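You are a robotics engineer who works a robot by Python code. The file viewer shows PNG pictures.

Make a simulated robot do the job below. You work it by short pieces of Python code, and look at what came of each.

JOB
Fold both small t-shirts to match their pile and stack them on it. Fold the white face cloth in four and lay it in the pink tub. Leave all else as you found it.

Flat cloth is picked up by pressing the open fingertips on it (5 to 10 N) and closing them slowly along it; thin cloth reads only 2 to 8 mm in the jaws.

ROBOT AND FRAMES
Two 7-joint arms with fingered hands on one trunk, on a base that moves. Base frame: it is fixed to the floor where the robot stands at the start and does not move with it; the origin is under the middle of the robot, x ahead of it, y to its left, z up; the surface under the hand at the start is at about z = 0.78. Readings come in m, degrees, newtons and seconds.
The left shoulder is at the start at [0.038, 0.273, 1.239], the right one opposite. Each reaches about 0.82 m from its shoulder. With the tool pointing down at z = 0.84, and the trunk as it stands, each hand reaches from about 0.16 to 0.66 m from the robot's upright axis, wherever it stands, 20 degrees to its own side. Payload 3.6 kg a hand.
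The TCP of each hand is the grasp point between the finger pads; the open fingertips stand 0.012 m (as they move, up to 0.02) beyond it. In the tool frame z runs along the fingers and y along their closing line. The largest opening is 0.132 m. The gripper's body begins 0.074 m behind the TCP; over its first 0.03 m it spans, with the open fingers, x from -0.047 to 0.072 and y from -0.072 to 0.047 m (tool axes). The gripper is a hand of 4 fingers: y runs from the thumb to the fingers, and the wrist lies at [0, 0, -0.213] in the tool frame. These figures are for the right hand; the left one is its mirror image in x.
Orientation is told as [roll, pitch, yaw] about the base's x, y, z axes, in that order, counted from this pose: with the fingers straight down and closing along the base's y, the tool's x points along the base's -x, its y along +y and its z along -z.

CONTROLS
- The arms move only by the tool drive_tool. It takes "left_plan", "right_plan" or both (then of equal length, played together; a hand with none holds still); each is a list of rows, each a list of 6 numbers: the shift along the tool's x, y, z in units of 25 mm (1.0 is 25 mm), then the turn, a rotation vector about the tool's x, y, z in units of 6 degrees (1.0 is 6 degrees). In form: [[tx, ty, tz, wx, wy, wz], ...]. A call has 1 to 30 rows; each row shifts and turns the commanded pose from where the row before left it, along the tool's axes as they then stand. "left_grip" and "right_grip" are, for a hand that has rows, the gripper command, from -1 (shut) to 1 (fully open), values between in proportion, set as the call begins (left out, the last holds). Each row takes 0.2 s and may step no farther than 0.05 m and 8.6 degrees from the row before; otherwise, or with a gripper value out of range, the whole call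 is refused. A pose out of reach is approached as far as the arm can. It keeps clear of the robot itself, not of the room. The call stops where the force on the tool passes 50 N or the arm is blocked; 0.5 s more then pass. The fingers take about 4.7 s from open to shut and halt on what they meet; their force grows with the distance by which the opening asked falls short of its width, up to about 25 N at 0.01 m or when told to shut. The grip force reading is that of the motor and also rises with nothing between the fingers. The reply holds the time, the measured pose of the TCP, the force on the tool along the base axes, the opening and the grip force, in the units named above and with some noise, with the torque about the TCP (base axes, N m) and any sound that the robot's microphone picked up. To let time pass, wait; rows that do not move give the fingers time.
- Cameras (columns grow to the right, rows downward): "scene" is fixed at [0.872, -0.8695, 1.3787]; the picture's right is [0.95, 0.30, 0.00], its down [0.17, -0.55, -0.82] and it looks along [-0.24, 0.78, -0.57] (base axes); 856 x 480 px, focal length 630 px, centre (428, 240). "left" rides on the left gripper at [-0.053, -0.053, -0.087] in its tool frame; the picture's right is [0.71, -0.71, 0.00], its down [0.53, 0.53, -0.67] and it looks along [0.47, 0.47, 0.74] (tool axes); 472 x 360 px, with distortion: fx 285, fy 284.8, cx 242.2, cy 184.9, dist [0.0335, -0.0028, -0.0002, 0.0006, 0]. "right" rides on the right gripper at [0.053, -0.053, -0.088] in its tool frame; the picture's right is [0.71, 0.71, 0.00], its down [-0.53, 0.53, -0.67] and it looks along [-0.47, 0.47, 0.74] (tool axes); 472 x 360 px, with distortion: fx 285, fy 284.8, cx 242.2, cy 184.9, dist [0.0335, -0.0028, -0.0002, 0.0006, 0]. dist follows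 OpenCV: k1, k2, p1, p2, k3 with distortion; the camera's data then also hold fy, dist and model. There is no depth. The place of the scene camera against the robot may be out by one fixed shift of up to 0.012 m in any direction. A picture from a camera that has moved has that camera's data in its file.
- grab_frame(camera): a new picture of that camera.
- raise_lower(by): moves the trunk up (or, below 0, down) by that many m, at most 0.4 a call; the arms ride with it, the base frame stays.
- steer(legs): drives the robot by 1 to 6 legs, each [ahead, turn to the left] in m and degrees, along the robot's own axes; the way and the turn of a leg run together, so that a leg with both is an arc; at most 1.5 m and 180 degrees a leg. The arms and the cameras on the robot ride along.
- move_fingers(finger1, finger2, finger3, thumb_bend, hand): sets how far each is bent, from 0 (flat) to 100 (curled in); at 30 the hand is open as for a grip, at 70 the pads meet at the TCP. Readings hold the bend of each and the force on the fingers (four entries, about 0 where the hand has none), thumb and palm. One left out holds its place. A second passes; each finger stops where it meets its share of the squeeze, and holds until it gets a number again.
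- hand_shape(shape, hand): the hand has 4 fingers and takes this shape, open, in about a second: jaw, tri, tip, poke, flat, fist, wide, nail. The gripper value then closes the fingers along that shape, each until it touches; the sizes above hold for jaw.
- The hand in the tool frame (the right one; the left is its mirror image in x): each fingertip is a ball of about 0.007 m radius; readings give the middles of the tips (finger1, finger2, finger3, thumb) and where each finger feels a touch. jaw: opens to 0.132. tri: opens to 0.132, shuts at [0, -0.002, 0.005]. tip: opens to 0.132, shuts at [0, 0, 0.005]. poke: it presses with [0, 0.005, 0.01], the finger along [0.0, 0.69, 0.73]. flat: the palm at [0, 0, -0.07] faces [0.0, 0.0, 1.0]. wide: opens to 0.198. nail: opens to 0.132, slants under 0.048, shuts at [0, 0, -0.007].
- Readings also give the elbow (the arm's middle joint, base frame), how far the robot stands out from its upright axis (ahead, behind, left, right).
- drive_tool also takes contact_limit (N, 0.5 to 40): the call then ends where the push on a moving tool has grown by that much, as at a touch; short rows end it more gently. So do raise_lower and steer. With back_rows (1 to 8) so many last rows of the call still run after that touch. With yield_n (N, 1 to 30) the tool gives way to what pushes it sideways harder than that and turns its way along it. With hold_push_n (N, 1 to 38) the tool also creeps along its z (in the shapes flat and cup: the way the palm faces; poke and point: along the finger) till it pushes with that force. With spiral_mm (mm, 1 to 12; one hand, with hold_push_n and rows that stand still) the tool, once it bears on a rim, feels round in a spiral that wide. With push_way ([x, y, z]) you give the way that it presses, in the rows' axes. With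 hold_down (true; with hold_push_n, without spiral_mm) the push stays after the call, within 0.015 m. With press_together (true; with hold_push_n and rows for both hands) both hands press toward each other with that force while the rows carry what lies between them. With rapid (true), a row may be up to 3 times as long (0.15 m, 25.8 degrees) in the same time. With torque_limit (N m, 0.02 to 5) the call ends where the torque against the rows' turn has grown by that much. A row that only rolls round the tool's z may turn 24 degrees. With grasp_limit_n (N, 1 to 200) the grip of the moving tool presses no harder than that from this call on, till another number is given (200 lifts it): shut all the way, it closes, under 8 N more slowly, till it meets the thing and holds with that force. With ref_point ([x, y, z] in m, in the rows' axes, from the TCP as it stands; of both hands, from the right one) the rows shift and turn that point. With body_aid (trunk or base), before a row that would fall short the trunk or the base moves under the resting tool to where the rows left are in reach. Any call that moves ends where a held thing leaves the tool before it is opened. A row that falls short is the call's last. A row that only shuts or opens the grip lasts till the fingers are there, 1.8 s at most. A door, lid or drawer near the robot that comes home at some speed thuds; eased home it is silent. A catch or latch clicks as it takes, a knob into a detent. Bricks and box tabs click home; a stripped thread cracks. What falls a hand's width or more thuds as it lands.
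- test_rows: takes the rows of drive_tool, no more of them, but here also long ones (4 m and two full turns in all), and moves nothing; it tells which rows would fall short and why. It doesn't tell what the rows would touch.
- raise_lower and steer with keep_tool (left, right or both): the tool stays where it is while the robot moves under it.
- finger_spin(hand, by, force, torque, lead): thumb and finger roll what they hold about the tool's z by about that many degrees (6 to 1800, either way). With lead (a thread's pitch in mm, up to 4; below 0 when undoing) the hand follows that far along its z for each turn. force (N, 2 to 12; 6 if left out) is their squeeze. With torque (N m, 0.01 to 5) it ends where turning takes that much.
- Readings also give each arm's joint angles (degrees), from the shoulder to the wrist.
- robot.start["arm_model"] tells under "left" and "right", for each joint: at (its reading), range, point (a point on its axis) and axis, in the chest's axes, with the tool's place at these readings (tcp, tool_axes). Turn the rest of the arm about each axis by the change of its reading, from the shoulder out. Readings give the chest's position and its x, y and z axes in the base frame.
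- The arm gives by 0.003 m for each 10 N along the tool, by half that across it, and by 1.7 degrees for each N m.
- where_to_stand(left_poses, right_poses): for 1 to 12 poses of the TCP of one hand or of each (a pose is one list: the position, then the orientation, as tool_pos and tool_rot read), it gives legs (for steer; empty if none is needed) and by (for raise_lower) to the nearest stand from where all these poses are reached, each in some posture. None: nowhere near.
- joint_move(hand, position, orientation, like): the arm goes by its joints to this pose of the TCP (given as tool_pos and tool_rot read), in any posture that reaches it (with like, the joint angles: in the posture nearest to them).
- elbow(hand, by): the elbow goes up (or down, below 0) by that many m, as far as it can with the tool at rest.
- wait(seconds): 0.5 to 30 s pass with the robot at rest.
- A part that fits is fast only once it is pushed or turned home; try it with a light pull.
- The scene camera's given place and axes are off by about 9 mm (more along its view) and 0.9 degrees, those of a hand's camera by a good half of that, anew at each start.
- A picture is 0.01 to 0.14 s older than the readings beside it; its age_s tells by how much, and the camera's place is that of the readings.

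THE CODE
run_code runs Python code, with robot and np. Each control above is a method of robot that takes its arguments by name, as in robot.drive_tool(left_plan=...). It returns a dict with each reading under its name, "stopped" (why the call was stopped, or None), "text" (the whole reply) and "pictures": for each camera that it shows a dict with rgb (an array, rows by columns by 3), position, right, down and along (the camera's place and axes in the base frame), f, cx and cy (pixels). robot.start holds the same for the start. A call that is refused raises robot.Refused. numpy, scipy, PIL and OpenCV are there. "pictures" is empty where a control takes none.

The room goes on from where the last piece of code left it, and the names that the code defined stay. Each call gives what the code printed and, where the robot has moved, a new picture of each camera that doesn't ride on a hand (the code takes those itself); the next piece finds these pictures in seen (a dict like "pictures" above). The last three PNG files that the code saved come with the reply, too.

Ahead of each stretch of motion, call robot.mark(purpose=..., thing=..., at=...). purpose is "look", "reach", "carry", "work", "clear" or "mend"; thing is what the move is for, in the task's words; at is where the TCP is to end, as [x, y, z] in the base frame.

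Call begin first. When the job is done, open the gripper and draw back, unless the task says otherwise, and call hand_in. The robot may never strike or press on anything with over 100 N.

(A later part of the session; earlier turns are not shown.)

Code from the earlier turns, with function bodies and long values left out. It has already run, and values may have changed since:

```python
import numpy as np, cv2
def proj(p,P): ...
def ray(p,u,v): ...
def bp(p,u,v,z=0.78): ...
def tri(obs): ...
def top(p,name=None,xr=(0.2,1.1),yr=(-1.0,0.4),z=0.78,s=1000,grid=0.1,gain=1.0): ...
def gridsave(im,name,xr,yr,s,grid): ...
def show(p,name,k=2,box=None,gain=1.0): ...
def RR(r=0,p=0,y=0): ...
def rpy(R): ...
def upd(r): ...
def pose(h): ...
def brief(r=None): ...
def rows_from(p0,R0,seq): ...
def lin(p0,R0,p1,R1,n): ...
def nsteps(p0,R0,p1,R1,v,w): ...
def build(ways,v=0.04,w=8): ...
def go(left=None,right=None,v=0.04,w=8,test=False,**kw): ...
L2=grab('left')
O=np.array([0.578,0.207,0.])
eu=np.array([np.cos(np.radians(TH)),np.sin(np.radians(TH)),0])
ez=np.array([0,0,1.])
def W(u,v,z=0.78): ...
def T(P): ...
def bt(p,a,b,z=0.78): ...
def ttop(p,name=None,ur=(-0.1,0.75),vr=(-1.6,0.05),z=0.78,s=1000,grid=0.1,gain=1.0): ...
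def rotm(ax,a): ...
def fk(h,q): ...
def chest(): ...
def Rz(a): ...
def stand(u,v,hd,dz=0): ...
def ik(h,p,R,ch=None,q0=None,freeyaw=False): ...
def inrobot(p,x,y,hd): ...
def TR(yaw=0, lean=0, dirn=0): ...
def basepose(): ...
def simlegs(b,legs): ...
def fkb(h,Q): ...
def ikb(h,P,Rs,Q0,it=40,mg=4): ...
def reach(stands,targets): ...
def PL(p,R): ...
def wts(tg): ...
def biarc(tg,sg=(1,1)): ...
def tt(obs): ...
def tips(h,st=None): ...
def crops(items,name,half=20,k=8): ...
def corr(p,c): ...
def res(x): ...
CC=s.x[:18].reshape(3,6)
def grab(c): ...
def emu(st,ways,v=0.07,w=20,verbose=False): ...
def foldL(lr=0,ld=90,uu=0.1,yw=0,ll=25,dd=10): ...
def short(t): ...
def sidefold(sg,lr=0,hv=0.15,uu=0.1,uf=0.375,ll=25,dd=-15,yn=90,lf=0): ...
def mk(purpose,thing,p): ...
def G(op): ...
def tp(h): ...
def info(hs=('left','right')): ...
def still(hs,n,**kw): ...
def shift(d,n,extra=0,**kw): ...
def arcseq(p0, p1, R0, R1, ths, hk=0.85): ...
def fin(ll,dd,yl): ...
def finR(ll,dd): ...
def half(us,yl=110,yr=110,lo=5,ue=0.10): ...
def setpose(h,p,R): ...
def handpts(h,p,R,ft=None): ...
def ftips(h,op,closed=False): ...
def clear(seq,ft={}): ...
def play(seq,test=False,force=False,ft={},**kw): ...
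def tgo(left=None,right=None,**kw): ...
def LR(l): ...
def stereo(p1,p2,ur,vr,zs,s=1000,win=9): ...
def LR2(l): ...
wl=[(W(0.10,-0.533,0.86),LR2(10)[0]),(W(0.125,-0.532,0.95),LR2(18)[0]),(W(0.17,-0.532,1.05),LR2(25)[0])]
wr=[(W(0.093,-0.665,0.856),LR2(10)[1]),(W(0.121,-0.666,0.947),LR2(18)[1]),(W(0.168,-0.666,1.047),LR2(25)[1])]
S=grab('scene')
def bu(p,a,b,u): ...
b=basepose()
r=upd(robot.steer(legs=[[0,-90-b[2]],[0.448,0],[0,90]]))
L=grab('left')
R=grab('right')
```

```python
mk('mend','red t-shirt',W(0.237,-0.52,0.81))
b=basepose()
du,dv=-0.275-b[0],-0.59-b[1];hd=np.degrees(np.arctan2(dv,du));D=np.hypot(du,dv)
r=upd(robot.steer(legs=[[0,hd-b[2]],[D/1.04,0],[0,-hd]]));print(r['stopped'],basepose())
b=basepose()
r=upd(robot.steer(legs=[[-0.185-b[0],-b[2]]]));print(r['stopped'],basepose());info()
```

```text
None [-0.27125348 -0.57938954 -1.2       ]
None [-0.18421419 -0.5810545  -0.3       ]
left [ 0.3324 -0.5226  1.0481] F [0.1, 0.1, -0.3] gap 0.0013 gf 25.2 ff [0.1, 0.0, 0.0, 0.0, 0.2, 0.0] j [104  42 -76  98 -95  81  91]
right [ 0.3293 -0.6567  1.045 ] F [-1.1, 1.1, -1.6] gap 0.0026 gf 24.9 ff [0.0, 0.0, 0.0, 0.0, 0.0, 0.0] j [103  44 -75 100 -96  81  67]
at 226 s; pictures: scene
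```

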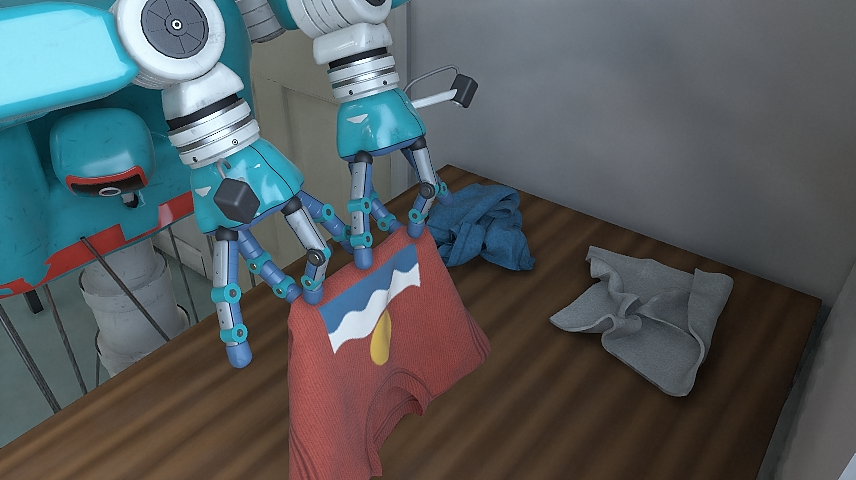

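```python
def pair(pts,vl,vr,Rf,dz=-0.003,du=0.0):
    return [(W(u,vl,z),Rf(l)[0]) for u,z,l in pts],[(W(u+du,vr,z+dz),Rf(l)[1]) for u,z,l in pts]
wl,wr=pair([(0.45,1.035,25),(0.43,0.995,25),(0.35,0.925,22),(0.28,0.855,15),(0.24,0.808,8)],-0.513,-0.647,LR2)
r=tgo(left=wl,right=wr,v=[0.035,0.025,0.025,0.025,0.018]);info()
r=still(['left','right'],4,left_grip=G(0.026),right_grip=G(0.026))
wl=[(W(0.238,-0.511,0.85),None),(W(0.33,-0.42,0.93),TR(100,4,0))];wr=[(W(0.238,-0.649,0.85),None),(W(0.33,-0.74,0.93),TR(80,4,0))]
r=tgo(left=wl,right=wr,v=[0.02,0.03]);info()
L=grab('left');R=grab('right');S=grab('scene')
ttop(S,'a.png',ur=(0.15,0.55),vr=(-0.8,-0.35),z=0.8,s=2400,gain=1.4,grid=0.05)
show(L,'b.png');show(R,'c.png')
```

```text
clear hands 0.008 lowL 0.792 lowR 0.790 wall 0.411 back 0.194
left [ 0.2409 -0.5121  0.8077] F [0.3, -0.4, 0.5] gap 0.0016 gf 25.6 ff [0.0, 0.0, 0.0, 0.0, 0.1, 0.1] j [  82   37  -87  105 -105   70  100]
right [ 0.2402 -0.6465  0.8053] F [0.2, 0.6, -0.2] gap 0.0029 gf 25.0 ff [0.0, 0.1, 0.1, 0.0, 0.0, 0.0] j [  82   35  -87  104 -105   71   76]
clear hands 0.008 lowL 0.798 lowR 0.795 wall 0.324 back 0.297
left [ 0.3306 -0.4198  0.9297] F [-0.1, -0.2, 0.2] gap 0.0272 gf 0.1 ff [0.0, 0.0, 0.1, 0.0, 0.1, 0.1] j [ 91  48 -80  91 -86  82  72]
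right [ 0.33   -0.7403  0.93  ] F [-0.1, 0.2, -0.5] gap 0.0262 gf 0.0 ff [0.0, 0.0, 0.0, 0.1, 0.0, 0.1] j [ 91  47 -79  91 -86  83  72]
at 236 s; pictures: scene, a.png, b.png, c.png
```

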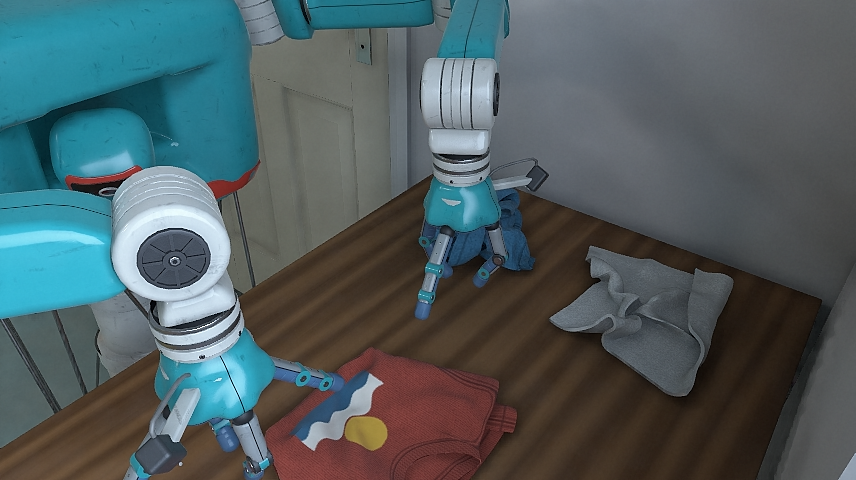

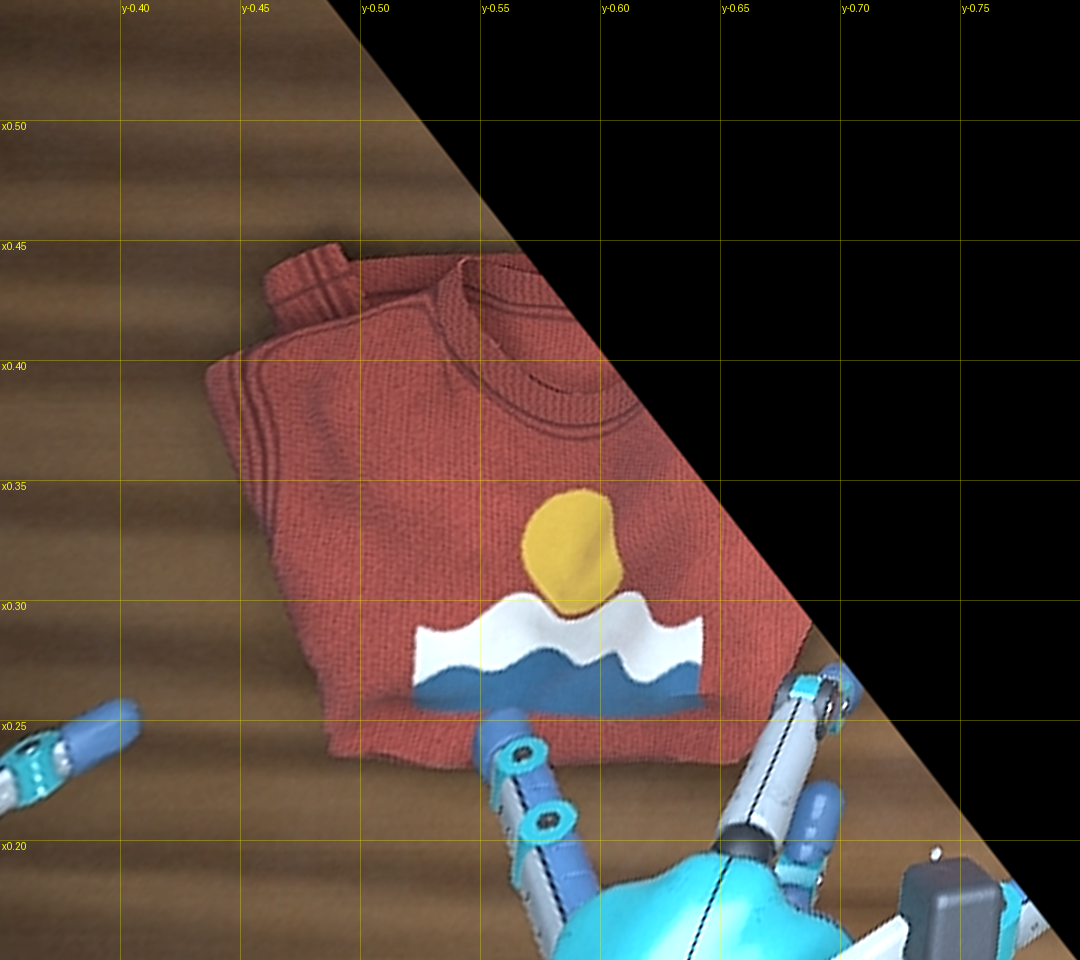

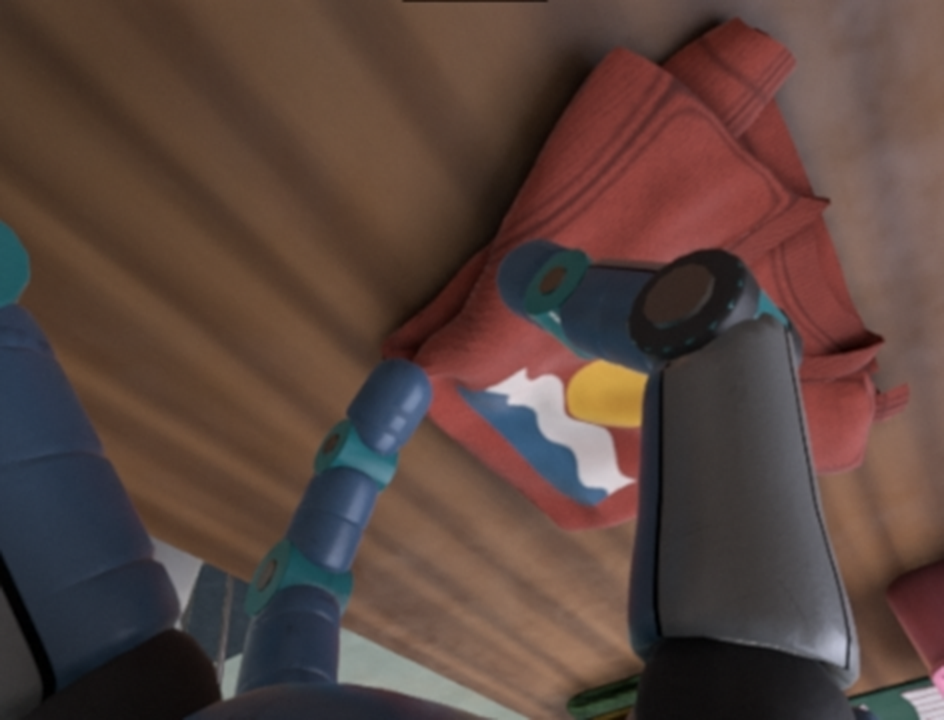

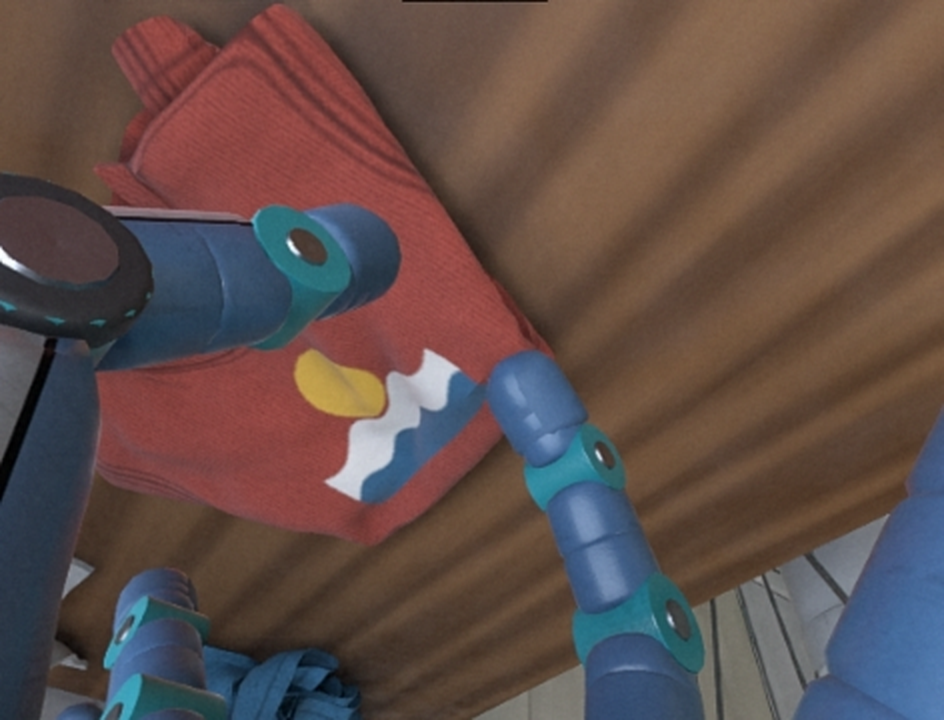

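```python
ttop(L,'a.png',ur=(0.15,0.55),vr=(-0.8,-0.35),z=0.795,s=2400,gain=1.2,grid=0.05)
ttop(R,'b.png',ur=(0.15,0.55),vr=(-0.8,-0.35),z=0.795,s=2400,gain=1.2,grid=0.05)
print(tt([(S,498,381),(L,311,24)]),tt([(R,139,3),(L,430,233)]))
```

```text
(array([ 0.395, -0.432,  0.795]), [[np.float64(1.0), np.float64(0.2)], [np.float64(-1.1), np.float64(1.9)]]) (array([ 0.408, -0.726,  0.796]), [[np.float64(-8.3), np.float64(-5.6)], [np.float64(-4.9), np.float64(0.9)]])
at 236 s; pictures: a.png, b.png
```

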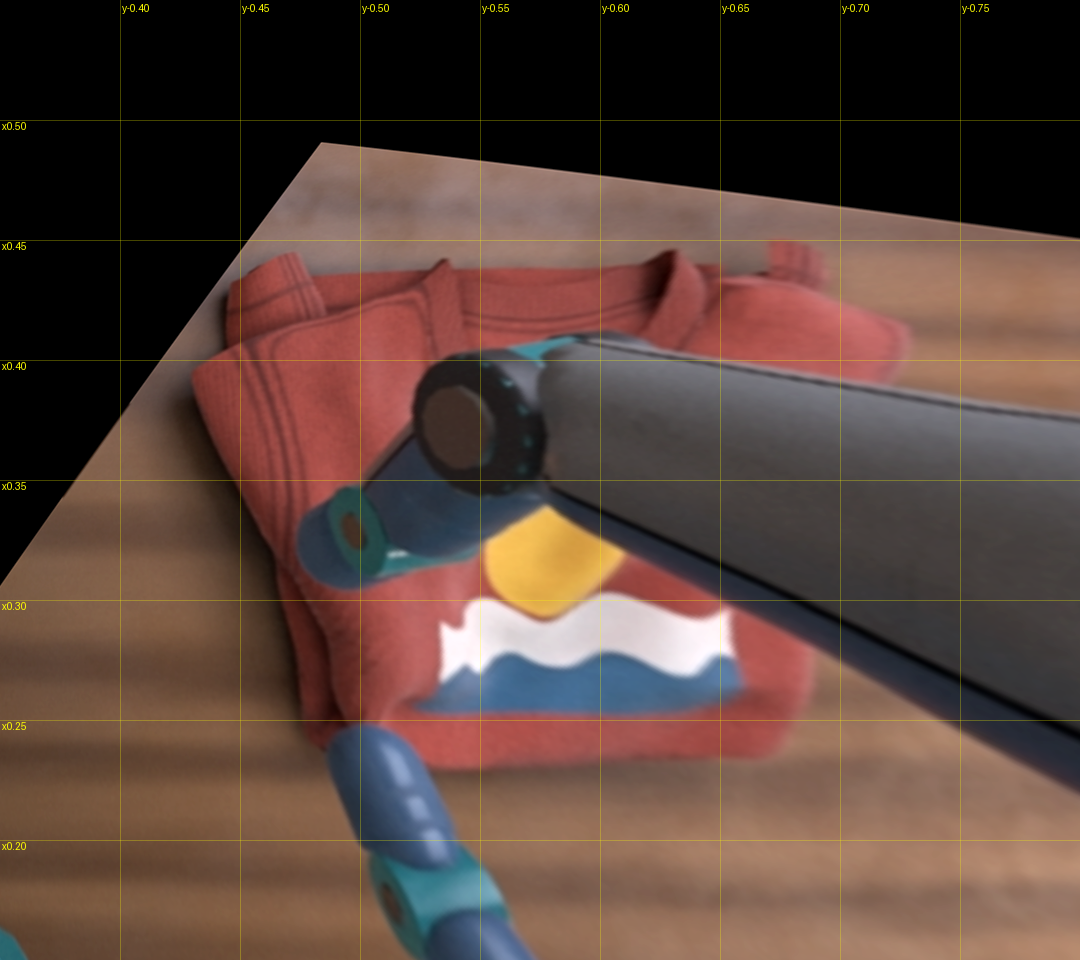

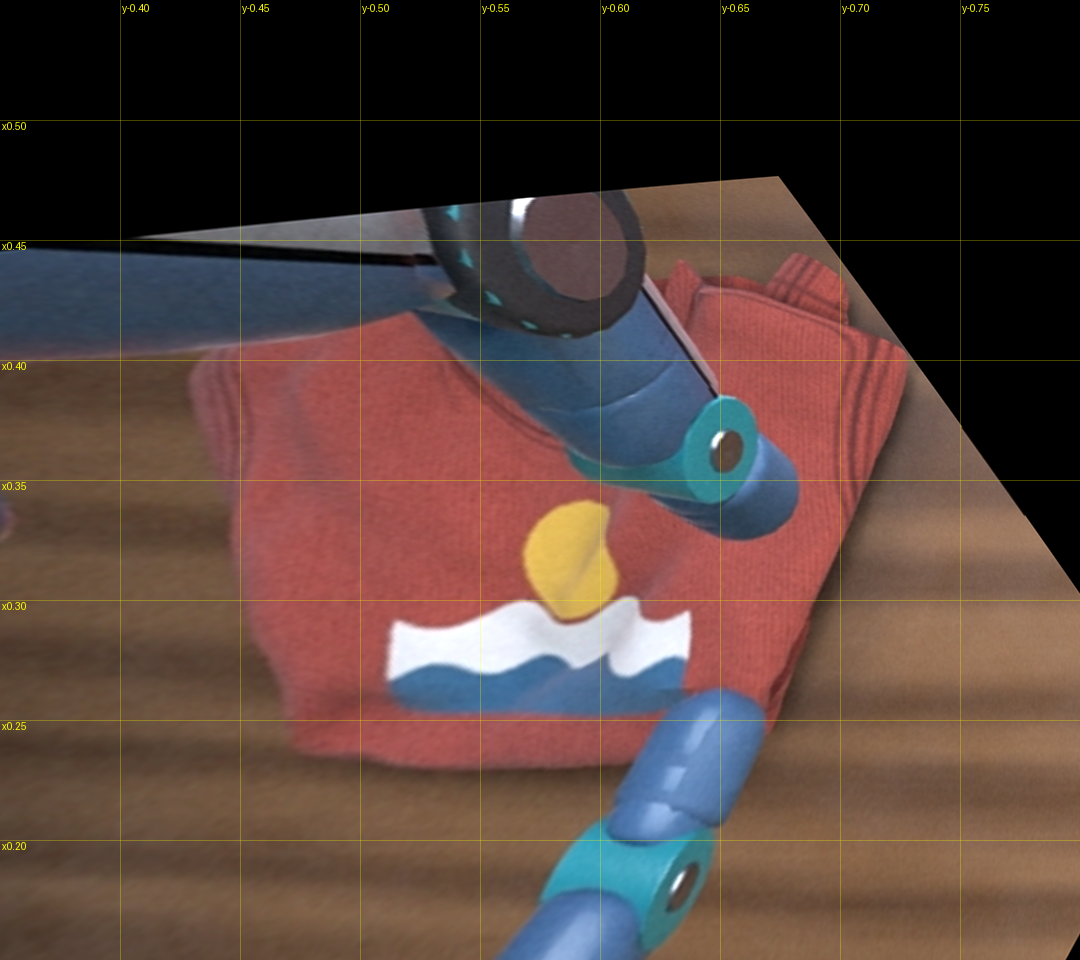

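```python
mk('mend','red t-shirt',W(0.386,-0.447,0.798))
RL=TR(112,6,-68);RRr=TR(74,6,74)
r=tgo(left=[(W(0.384,-0.446,0.84),RL),(W(0.384,-0.447,0.80),None)],right=[(W(0.392,-0.712,0.84),RRr),(W(0.392,-0.712,0.797),None)],v=[0.03,0.012],left_grip=G(0.028),right_grip=G(0.028));info()
r=still(['left','right'],5,hold_push_n=3);info()
L=grab('left');show(L,'a.png')
r=shift({'left':-0.006*eu,'right':-0.006*eu},5,extra=3,hold_push_n=3,left_grip=-1,right_grip=-1);info()
r=tgo(left=[(W(0.372,-0.45,0.84),TR(108,10,-35))],right=[(W(0.378,-0.709,0.838),TR(76,10,35))],v=0.015);info()
L=grab('left');R=grab('right');show(L,'b.png');show(R,'c.png')
```

```text
clear hands 0.071 lowL 0.788 lowR 0.784 wall 0.321 back 0.236
left [ 0.3839 -0.4474  0.8006] F [0.0, 0.0, 0.6] gap 0.0291 gf 0.1 ff [0.0, 0.0, 0.0, 0.1, 0.0, 0.1] j [ 80  34 -82  67 -90  70  71]
right [ 0.3916 -0.7119  0.7965] F [0.4, 0.5, 0.1] gap 0.0285 gf 0.1 ff [0.1, 0.0, 0.0, 0.0, 0.0, 0.0] j [ 80  30 -81  61 -89  71  61]
left [ 0.3841 -0.4479  0.7991] F [-0.7, 0.3, 3.4] gap 0.0275 gf 0.0 ff [0.0, 0.0, 0.0, 0.0, 0.0, 0.0] j [ 80  33 -82  66 -89  70  70]
right [ 0.3914 -0.7116  0.7924] F [0.3, 0.5, 1.4] gap 0.0298 gf 0.0 ff [0.1, 0.1, 0.2, 0.0, 0.0, 0.1] j [ 80  30 -81  60 -89  71  61]
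left [ 0.3786 -0.4475  0.8004] F [-0.1, 0.2, 2.7] gap 0.0 gf 24.9 ff [0.0, 0.0, 0.0, 0.0, 0.0, 0.0] j [ 80  34 -83  69 -90  70  72]
right [ 0.3855 -0.711   0.7927] F [0.0, 0.9, 2.5] gap 0.0 gf 25.1 ff [0.0, 0.0, 0.0, 0.1, 0.0, 0.0] j [ 80  31 -82  63 -89  71  63]
clear hands 0.074 lowL 0.790 lowR 0.781 wall 0.338 back 0.245
left [ 0.3719 -0.4505  0.8382] F [0.2, 0.0, -0.1] gap 0.0 gf 25.2 ff [0.0, 0.1, 0.0, 0.0, 0.0, 0.1] j [ 83  40 -82  80 -94  69  76]
right [ 0.3783 -0.709   0.8367] F [-0.1, 0.7, -0.7] gap 0.0 gf 25.5 ff [0.0, 0.0, 0.1, 0.1, 0.1, 0.0] j [ 83  37 -82  78 -94  69  72]
at 244 s; pictures: scene, a.png, b.png, c.png
```

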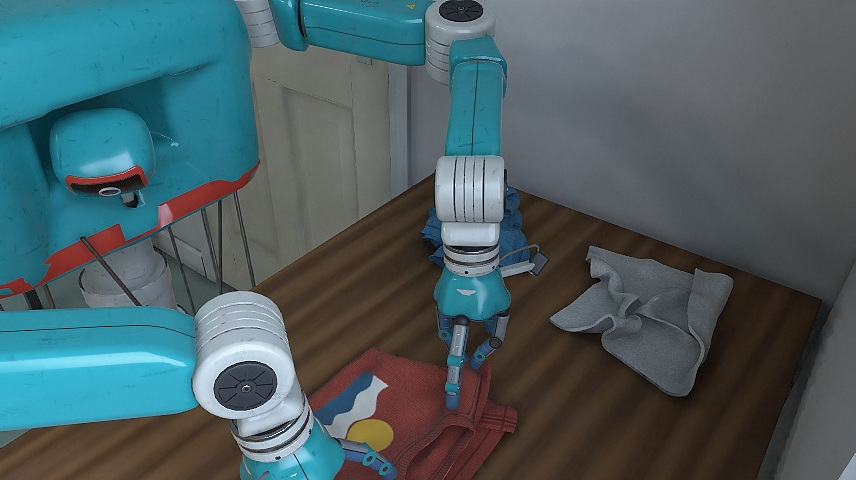

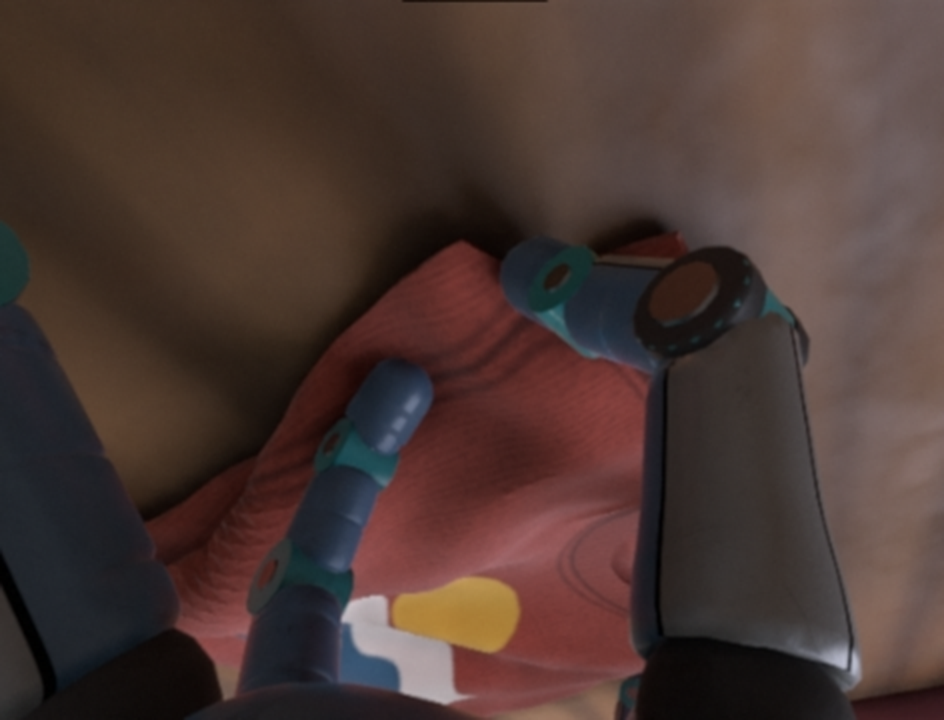

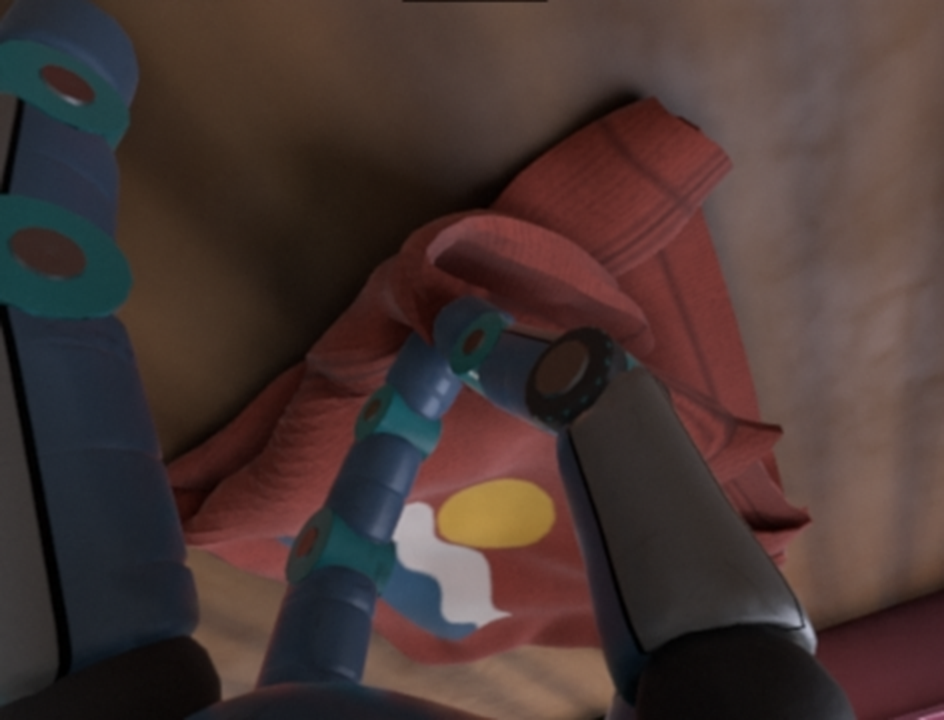

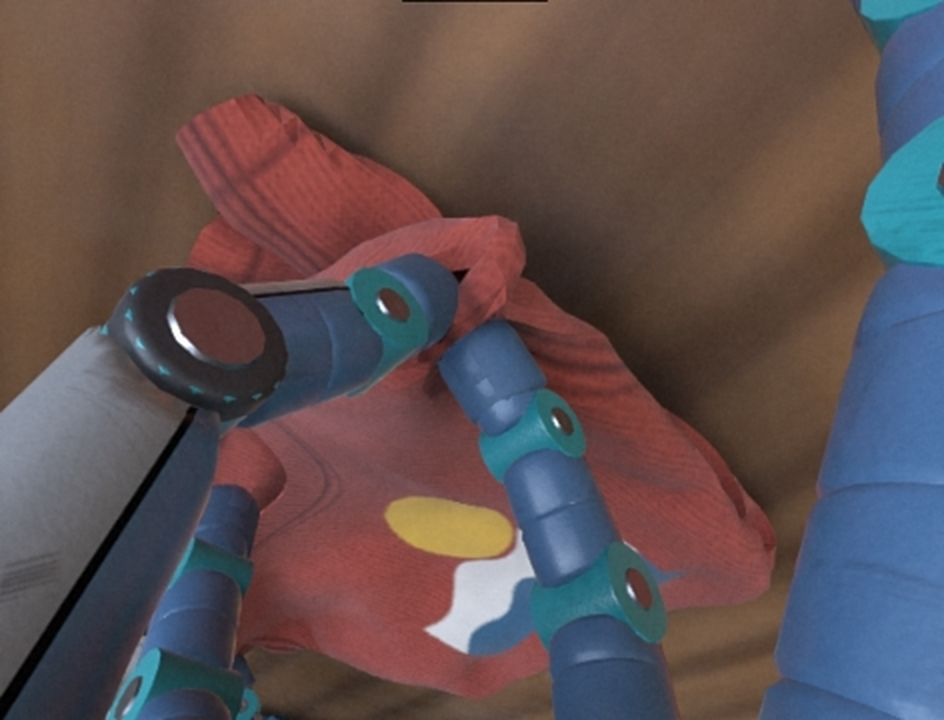

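```python
def LR3(l): return TR(100,l,-np.degrees(np.arctan2(5,l))),TR(80,l,np.degrees(np.arctan2(5,l)))
mk('mend','red t-shirt',W(0.08,-0.45,0.82))
wl,wr=pair([(0.345,0.885,15),(0.295,0.918,22)],-0.45,-0.709,LR3,du=0.004)
r=tgo(left=wl,right=wr,v=0.022)
r=upd(robot.steer(legs=[[-0.125,0]]));print(basepose())
wl,wr=pair([(0.115,0.875,35),(0.078,0.825,42)],-0.448,-0.709,LR3,du=-0.004)
r=tgo(left=wl,right=wr,v=0.02);info()
S=grab('scene');ttop(S,'a.png',ur=(-0.05,0.5),vr=(-0.8,-0.35),z=0.79,s=2000,gain=1.4,grid=0.05)
```

```text
clear hands 0.095 lowL 0.822 lowR 0.821 wall 0.343 back 0.265
[-0.31153254 -0.58124614 -0.1       ]
clear hands 0.095 lowL 0.800 lowR 0.798 wall 0.347 back 0.487
left [ 0.0784 -0.4481  0.8252] F [0.4, -0.1, -0.5] gap 0.0 gf 25.6 ff [0.0, 0.0, 0.0, 0.0, 0.0, 0.1] j [  74   45  -96  138 -159   89  127]
right [ 0.0749 -0.7086  0.822 ] F [-1.7, 1.9, -2.0] gap 0.0 gf 25.1 ff [0.0, 0.0, 0.0, 0.0, 0.1, 0.0] j [  74   43  -97  137 -158   90  128]
at 251 s; pictures: scene, a.png
```

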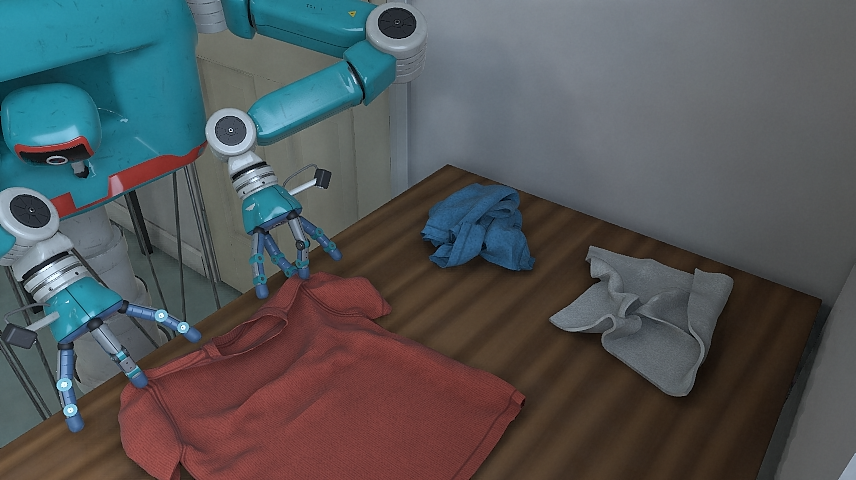

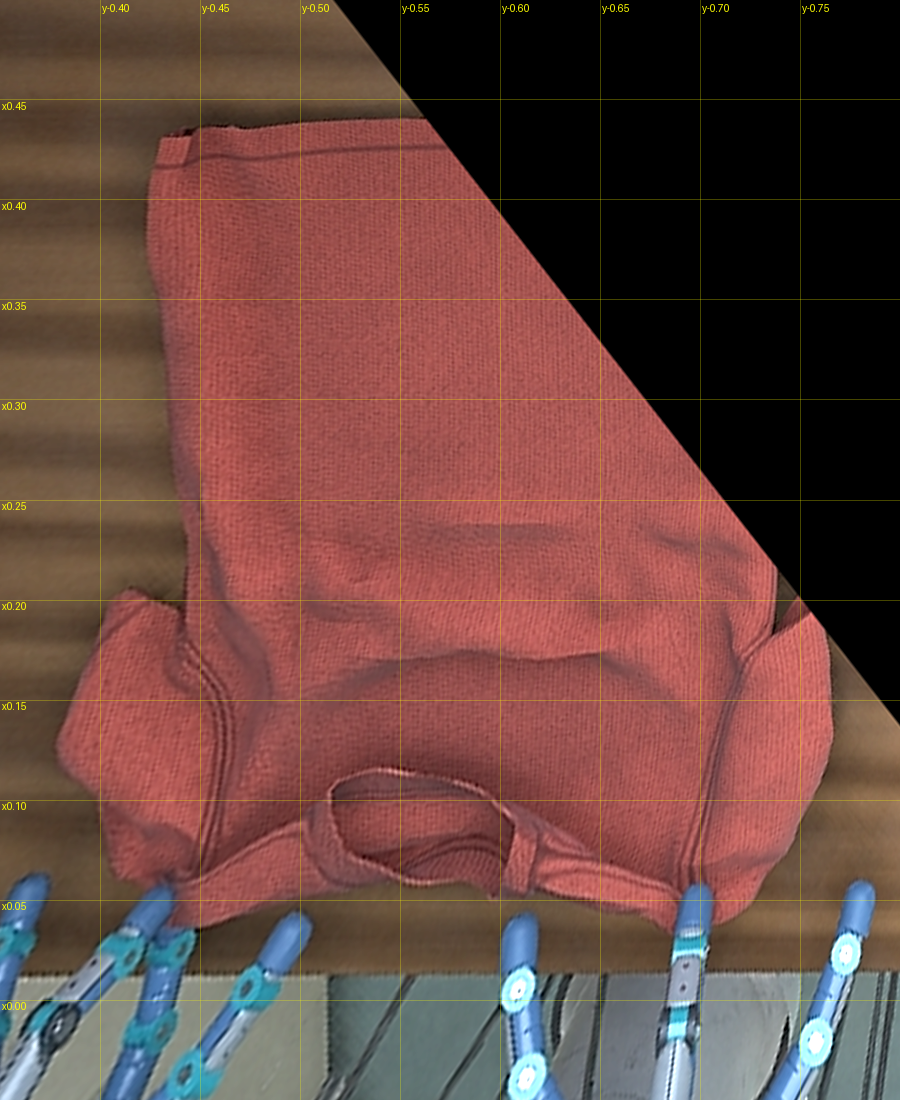

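```python
info()
ps=grab('scene'); show(ps,'scene.png',k=2)
```

```text
left [ 0.0784 -0.4481  0.8252] F [0.4, -0.1, -0.5] gap 0.0 gf 25.6 ff [0.0, 0.0, 0.0, 0.0, 0.0, 0.1] j [  74   45  -96  138 -159   89  127]
right [ 0.0749 -0.7086  0.822 ] F [-1.7, 1.9, -2.0] gap 0.0 gf 25.1 ff [0.0, 0.0, 0.0, 0.0, 0.1, 0.0] j [  74   43  -97  137 -158   90  128]
at 252 s; pictures: scene.png
```

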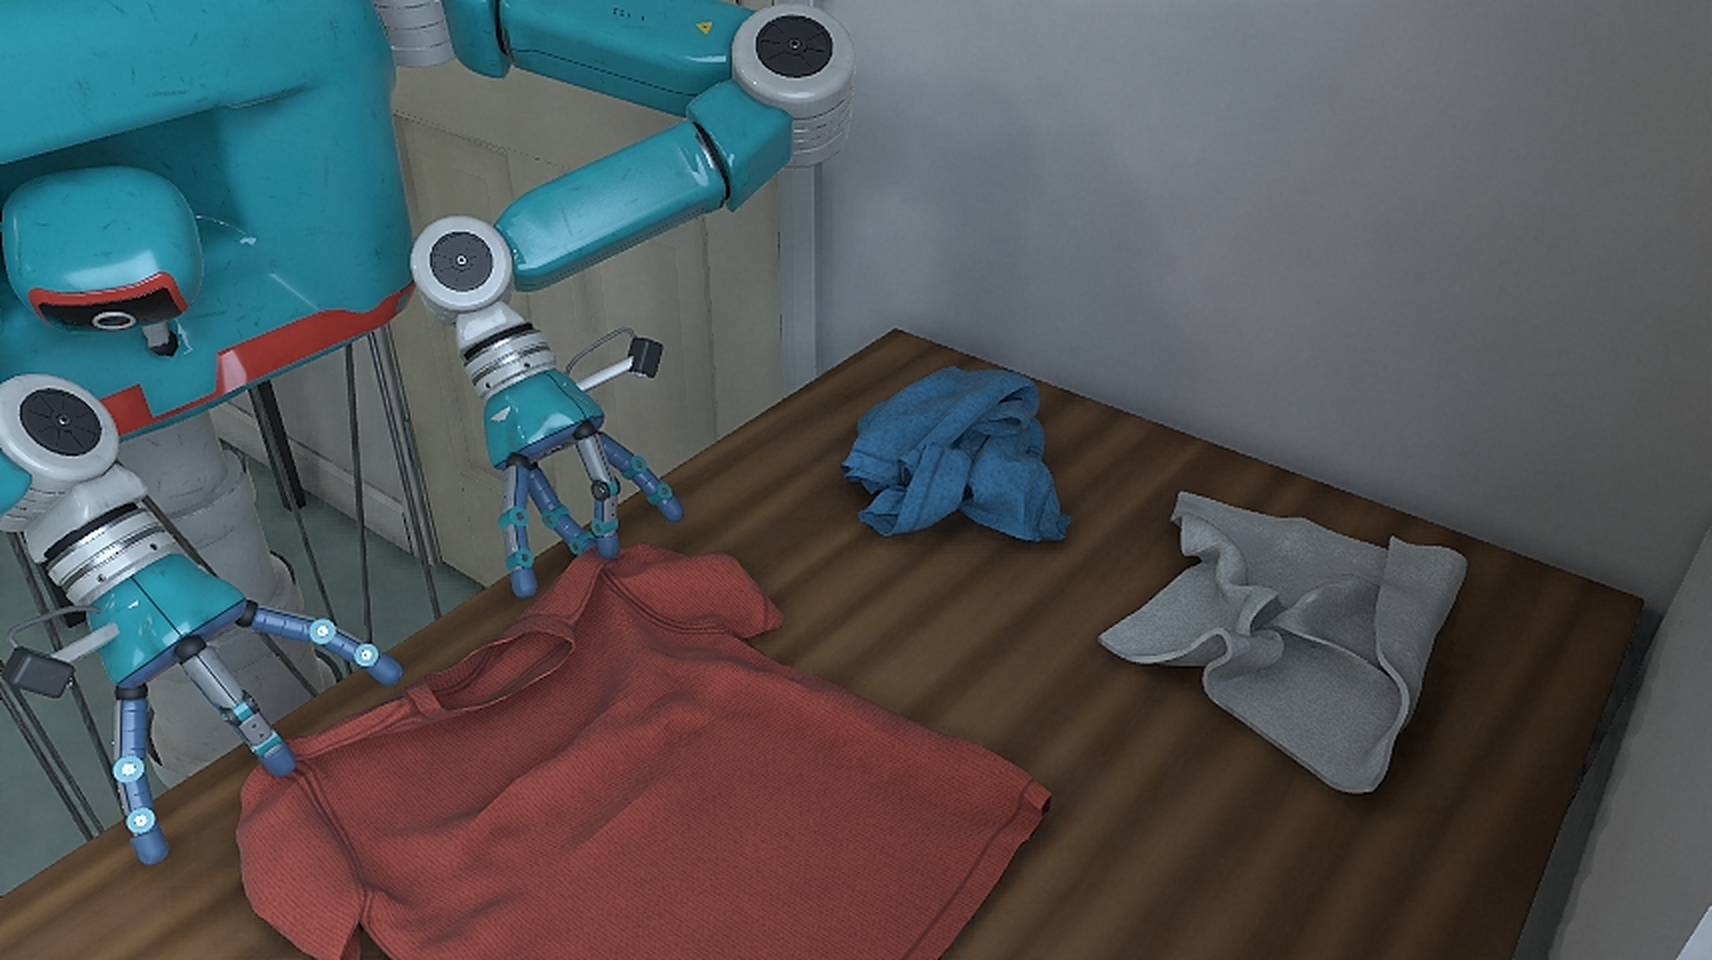

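```python
import linecache
ks=[k for k in linecache.cache if not k.startswith('/usr') and 'site-packages' not in k]
print(len(ks),ks[:5],ks[-5:])
print(TR.__code__.co_filename, tgo.__code__.co_filename)
ttop(ps,'top.png',ur=(-0.1,0.65),vr=(-1.0,0.0),z=0.785,s=1300,grid=0.05)
pl=grab('left');pr=grab('right')
show(pl,'l.png',k=2);show(pr,'r.png',k=2)
```

```text
78 ['code0', 'code1', 'code2', 'code3', 'code4'] ['code73', 'code74', 'code75', 'code76', 'code77']
code8 code53
at 252 s; pictures: top.png, l.png, r.png
```

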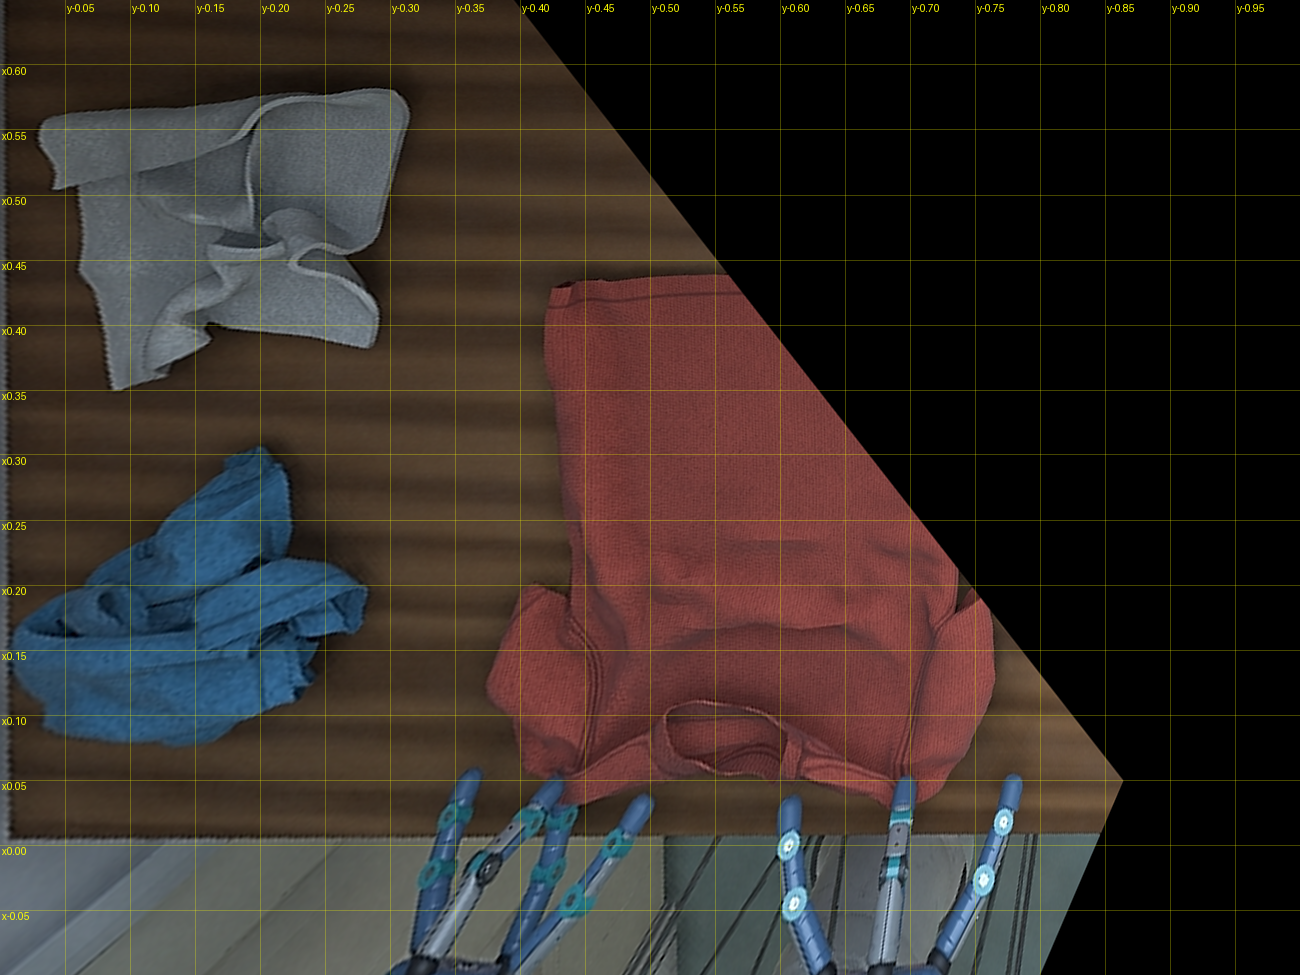

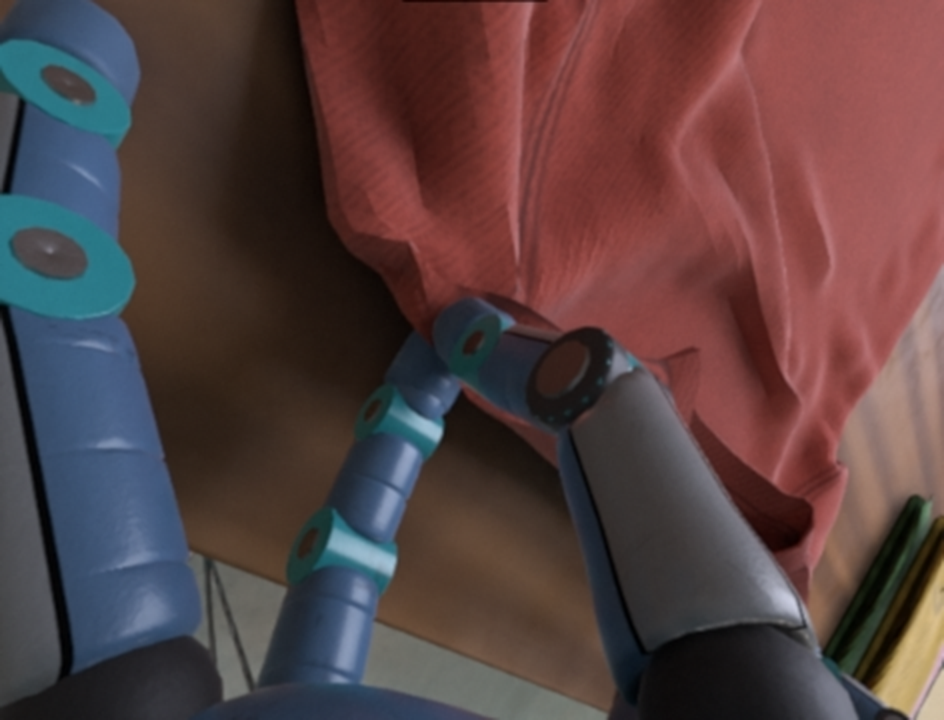

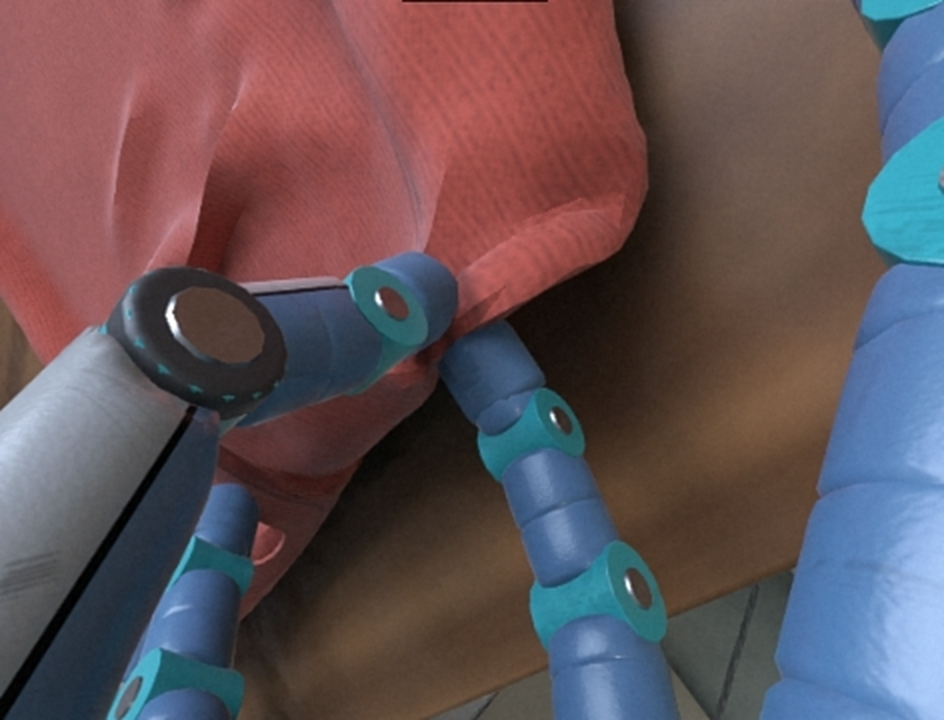

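```python
c=-0.58
import itertools
def mir(h): return 'left' if h=='right' else 'right'
# right side fold: sleeve pinch (0.10,c-0.20), hem pinch (0.395,c-0.14)
def side(s,near,ls=35,lh=30):
    far=mir(near)
    g=[(near,W(0.10,c+s*0.20,0.795),TR(0)),(far,W(0.395,c+s*0.14,0.795),TR(0,6,0))]
    l=[(near,W(0.10,c-s*0.02,0.81),TR(0,ls,s*90)),(far,W(0.395,c+s*0.04,0.81),TR(0,lh,s*70))]
    return g,l
for near in ['left','right']:
    g,l=side(-1,near)
    print('near',near)
    for dv in [-0.2,-0.15,-0.1,-0.05,0,0.05,0.1]:
        hs=list(range(-40,41,10))
        S=[(-0.18-0.0012*max(0,abs(h)-15),c+dv,h,-0.096) for h in hs]
        eg=reach(S,g).max(1);el=reach(S,l).max(1)
        print(dv,'grasp',np.round(eg).astype(int),'land',np.round(el).astype(int))
```

```text
near left
-0.2 grasp [191 137  87  53  15   0   0   0   0] land [300 241 190 147 108  75  50  16   0]
-0.15 grasp [167 113  66  31   0   0   0   0  43] land [260 207 158 116  80  49  19   0   0]
-0.1 grasp [144  93  50  12   0   0   0  37  84] land [226 176 130  87  54  24   0   0   6]
-0.05 grasp [127  79  37   0   0   0  40  75 126] land [197 150 103  62  29   0   0   0  13]
0 grasp [114  70  27   0   0  42  85 124 169] land [176 125  78  40   7   0   0   0  12]
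0.05 grasp [107  67  21   0  41  85 123 149 176] land [154 103  57  20   0   0   0   0   5]
0.1 grasp [106  62  18  37  86 132 163 192 217] land [131  84  41   4   0   0   0   0   0]
near right
-0.2 grasp [  0   0   0   0   0   6  44  87 136] land [229 205 183 150 123  89  59  58  97]
-0.15 grasp [  0   0   0   0   0  22  62 105 157] land [203 179 144 117  86  61  36  59  98]
-0.1 grasp [  0   0   0   0   8  39  78 127 176] land [174 142 112  81  58  38  17  60 105]
-0.05 grasp [  0   0   0   0  32  64 102 152 208] land [136 105  72  52  35  36  31  69 119]
0 grasp [  0   0   0  17  51  85 129 184 239] land [110  66  40  29  31   9  37 146 136]
0.05 grasp [  0   0  11  46  76 114 158 210 280] land [ 76  28  22  20   4  15 106 104 159]
0.1 grasp [  0   9  42  76 105 144 189 255 284] land [ 39   0   0   0   0  35  76 130 184]
at 252 s; pictures: none, as the robot has not moved
```

```python
def tryit(st,tg):
    ways={}
    for h,p,R in tg: ways[h]=[(p+0.08*ez,R),(p,R)]
    return short(emu(st,ways))
for yaw in [(0,0),(-20,0)]:
  for st in [(-0.18,c,-5),(-0.18,c,-10),(-0.18,c-0.05,-5),(-0.18,c-0.05,5),(-0.18,c-0.1,0),(-0.18,c-0.1,10)]:
    g=[('left',W(0.10,c-0.20,0.795),TR(yaw[0])),('right',W(0.395,c-0.14,0.795),TR(yaw[1],6,0))]
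    print(yaw,st,tryit(st+(-0.096,),g))
g,l=side(-1,'left')
for st in [(-0.18,c,10),(-0.18,c,20),(-0.18,c-0.05,10),(-0.18,c-0.05,20),(-0.18,c-0.1,20)]:
    print('land',st,tryit(st+(-0.096,),l))
```

```text
(0, 0) (-0.18, -0.58, -5) (8 rows) left : row 6, 7, 8 (row 6: BODY; short by 0.032 m and 9.0 degrees 
(0, 0) (-0.18, -0.58, -10) (7 rows) left : row 5, 6, 7 (row 5: BODY; short by 0.01 m and 3.0 degrees 
(0, 0) (-0.18, -0.63, -5) (8 rows) every row is in reach
(0, 0) (-0.18, -0.63, 5) (8 rows) left : row 6, 7, 8 (row 6: BODY; short by 0.036 m and 12.0 degrees 
(0, 0) (-0.18, -0.6799999999999999, 0) (8 rows) every row is in reach
(0, 0) (-0.18, -0.6799999999999999, 10) (8 rows) left : row 6, 7, 8 (row 6: BODY; short by 0.009 m and 3.0 degrees 
(-20, 0) (-0.18, -0.58, -5) (8 rows) left : row 6, 7, 8 (row 6: BODY; short by 0.035 m and 13.0 degrees 
(-20, 0) (-0.18, -0.58, -10) (8 rows) left : row 6, 7, 8 (row 6: BODY; short by 0.013 m and 5.0 degrees 
(-20, 0) (-0.18, -0.63, -5) (8 rows) every row is in reach
(-20, 0) (-0.18, -0.63, 5) (9 rows) left : row 7, 8, 9 (row 7: BODY; short by 0.04 m and 15.0 degrees 
(-20, 0) (-0.18, -0.6799999999999999, 0) (9 rows) every row is in reach
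(-20, 0) (-0.18, -0.6799999999999999, 10) (9 rows) left : row 7, 8, 9 (row 7: BODY; short by 0.014 m and 6.0 degrees 
land (-0.18, -0.58, 10) (8 rows) every row is in reach
land (-0.18, -0.58, 20) (8 rows) every row is in reach
land (-0.18, -0.63, 10) (8 rows) every row is in reach
land (-0.18, -0.63, 20) (8 rows) every row is in reach
land (-0.18, -0.6799999999999999, 20) (8 rows) every row is in reach
at 252 s; pictures: scene
```

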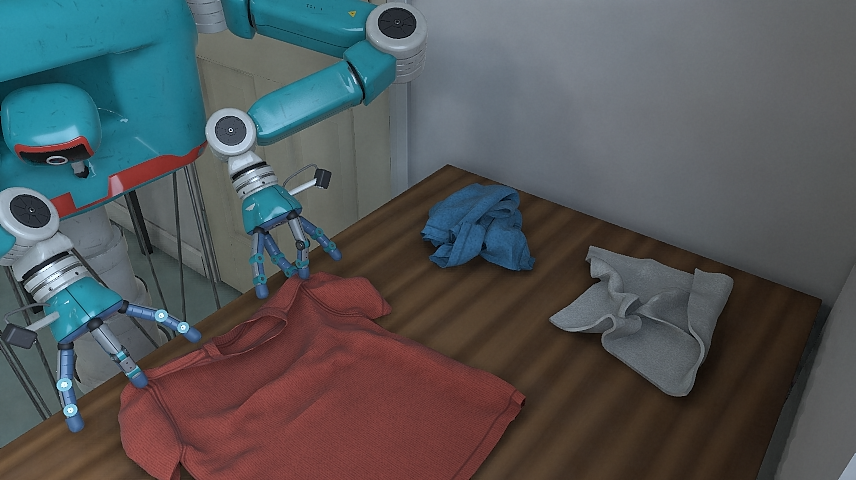

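```python
mk('mend','red t-shirt',W(0.025,-0.445,0.815))
wl,wr=pair([(0.05,0.83,38),(0.022,0.816,32)],-0.445,-0.713,LR3,du=-0.002)
r=tgo(left=wl,right=wr,v=0.014,w=4);info()
S=grab('scene');ttop(S,'a.png',ur=(-0.1,0.5),vr=(-0.9,-0.25),z=0.785,s=1600,gain=1.4,grid=0.05)
show(S,'b.png',k=3,box=(40,200,560,480),gain=1.4)
```

```text
clear hands 0.097 lowL 0.793 lowR 0.790 wall 0.344 back 0.593
left [ 0.0219 -0.4455  0.8159] F [0.3, -0.5, -0.3] gap 0.0 gf 24.9 ff [0.0, 0.0, 0.0, 0.0, 0.1, 0.1] j [  72   44  -95  143 -150   91  129]
right [ 0.0199 -0.7127  0.8123] F [-1.2, 1.6, -1.6] gap 0.0 gf 25.3 ff [0.1, 0.0, 0.0, 0.1, 0.0, 0.0] j [  72   42  -95  142 -150   92  130]
at 254 s; pictures: scene, a.png, b.png
```

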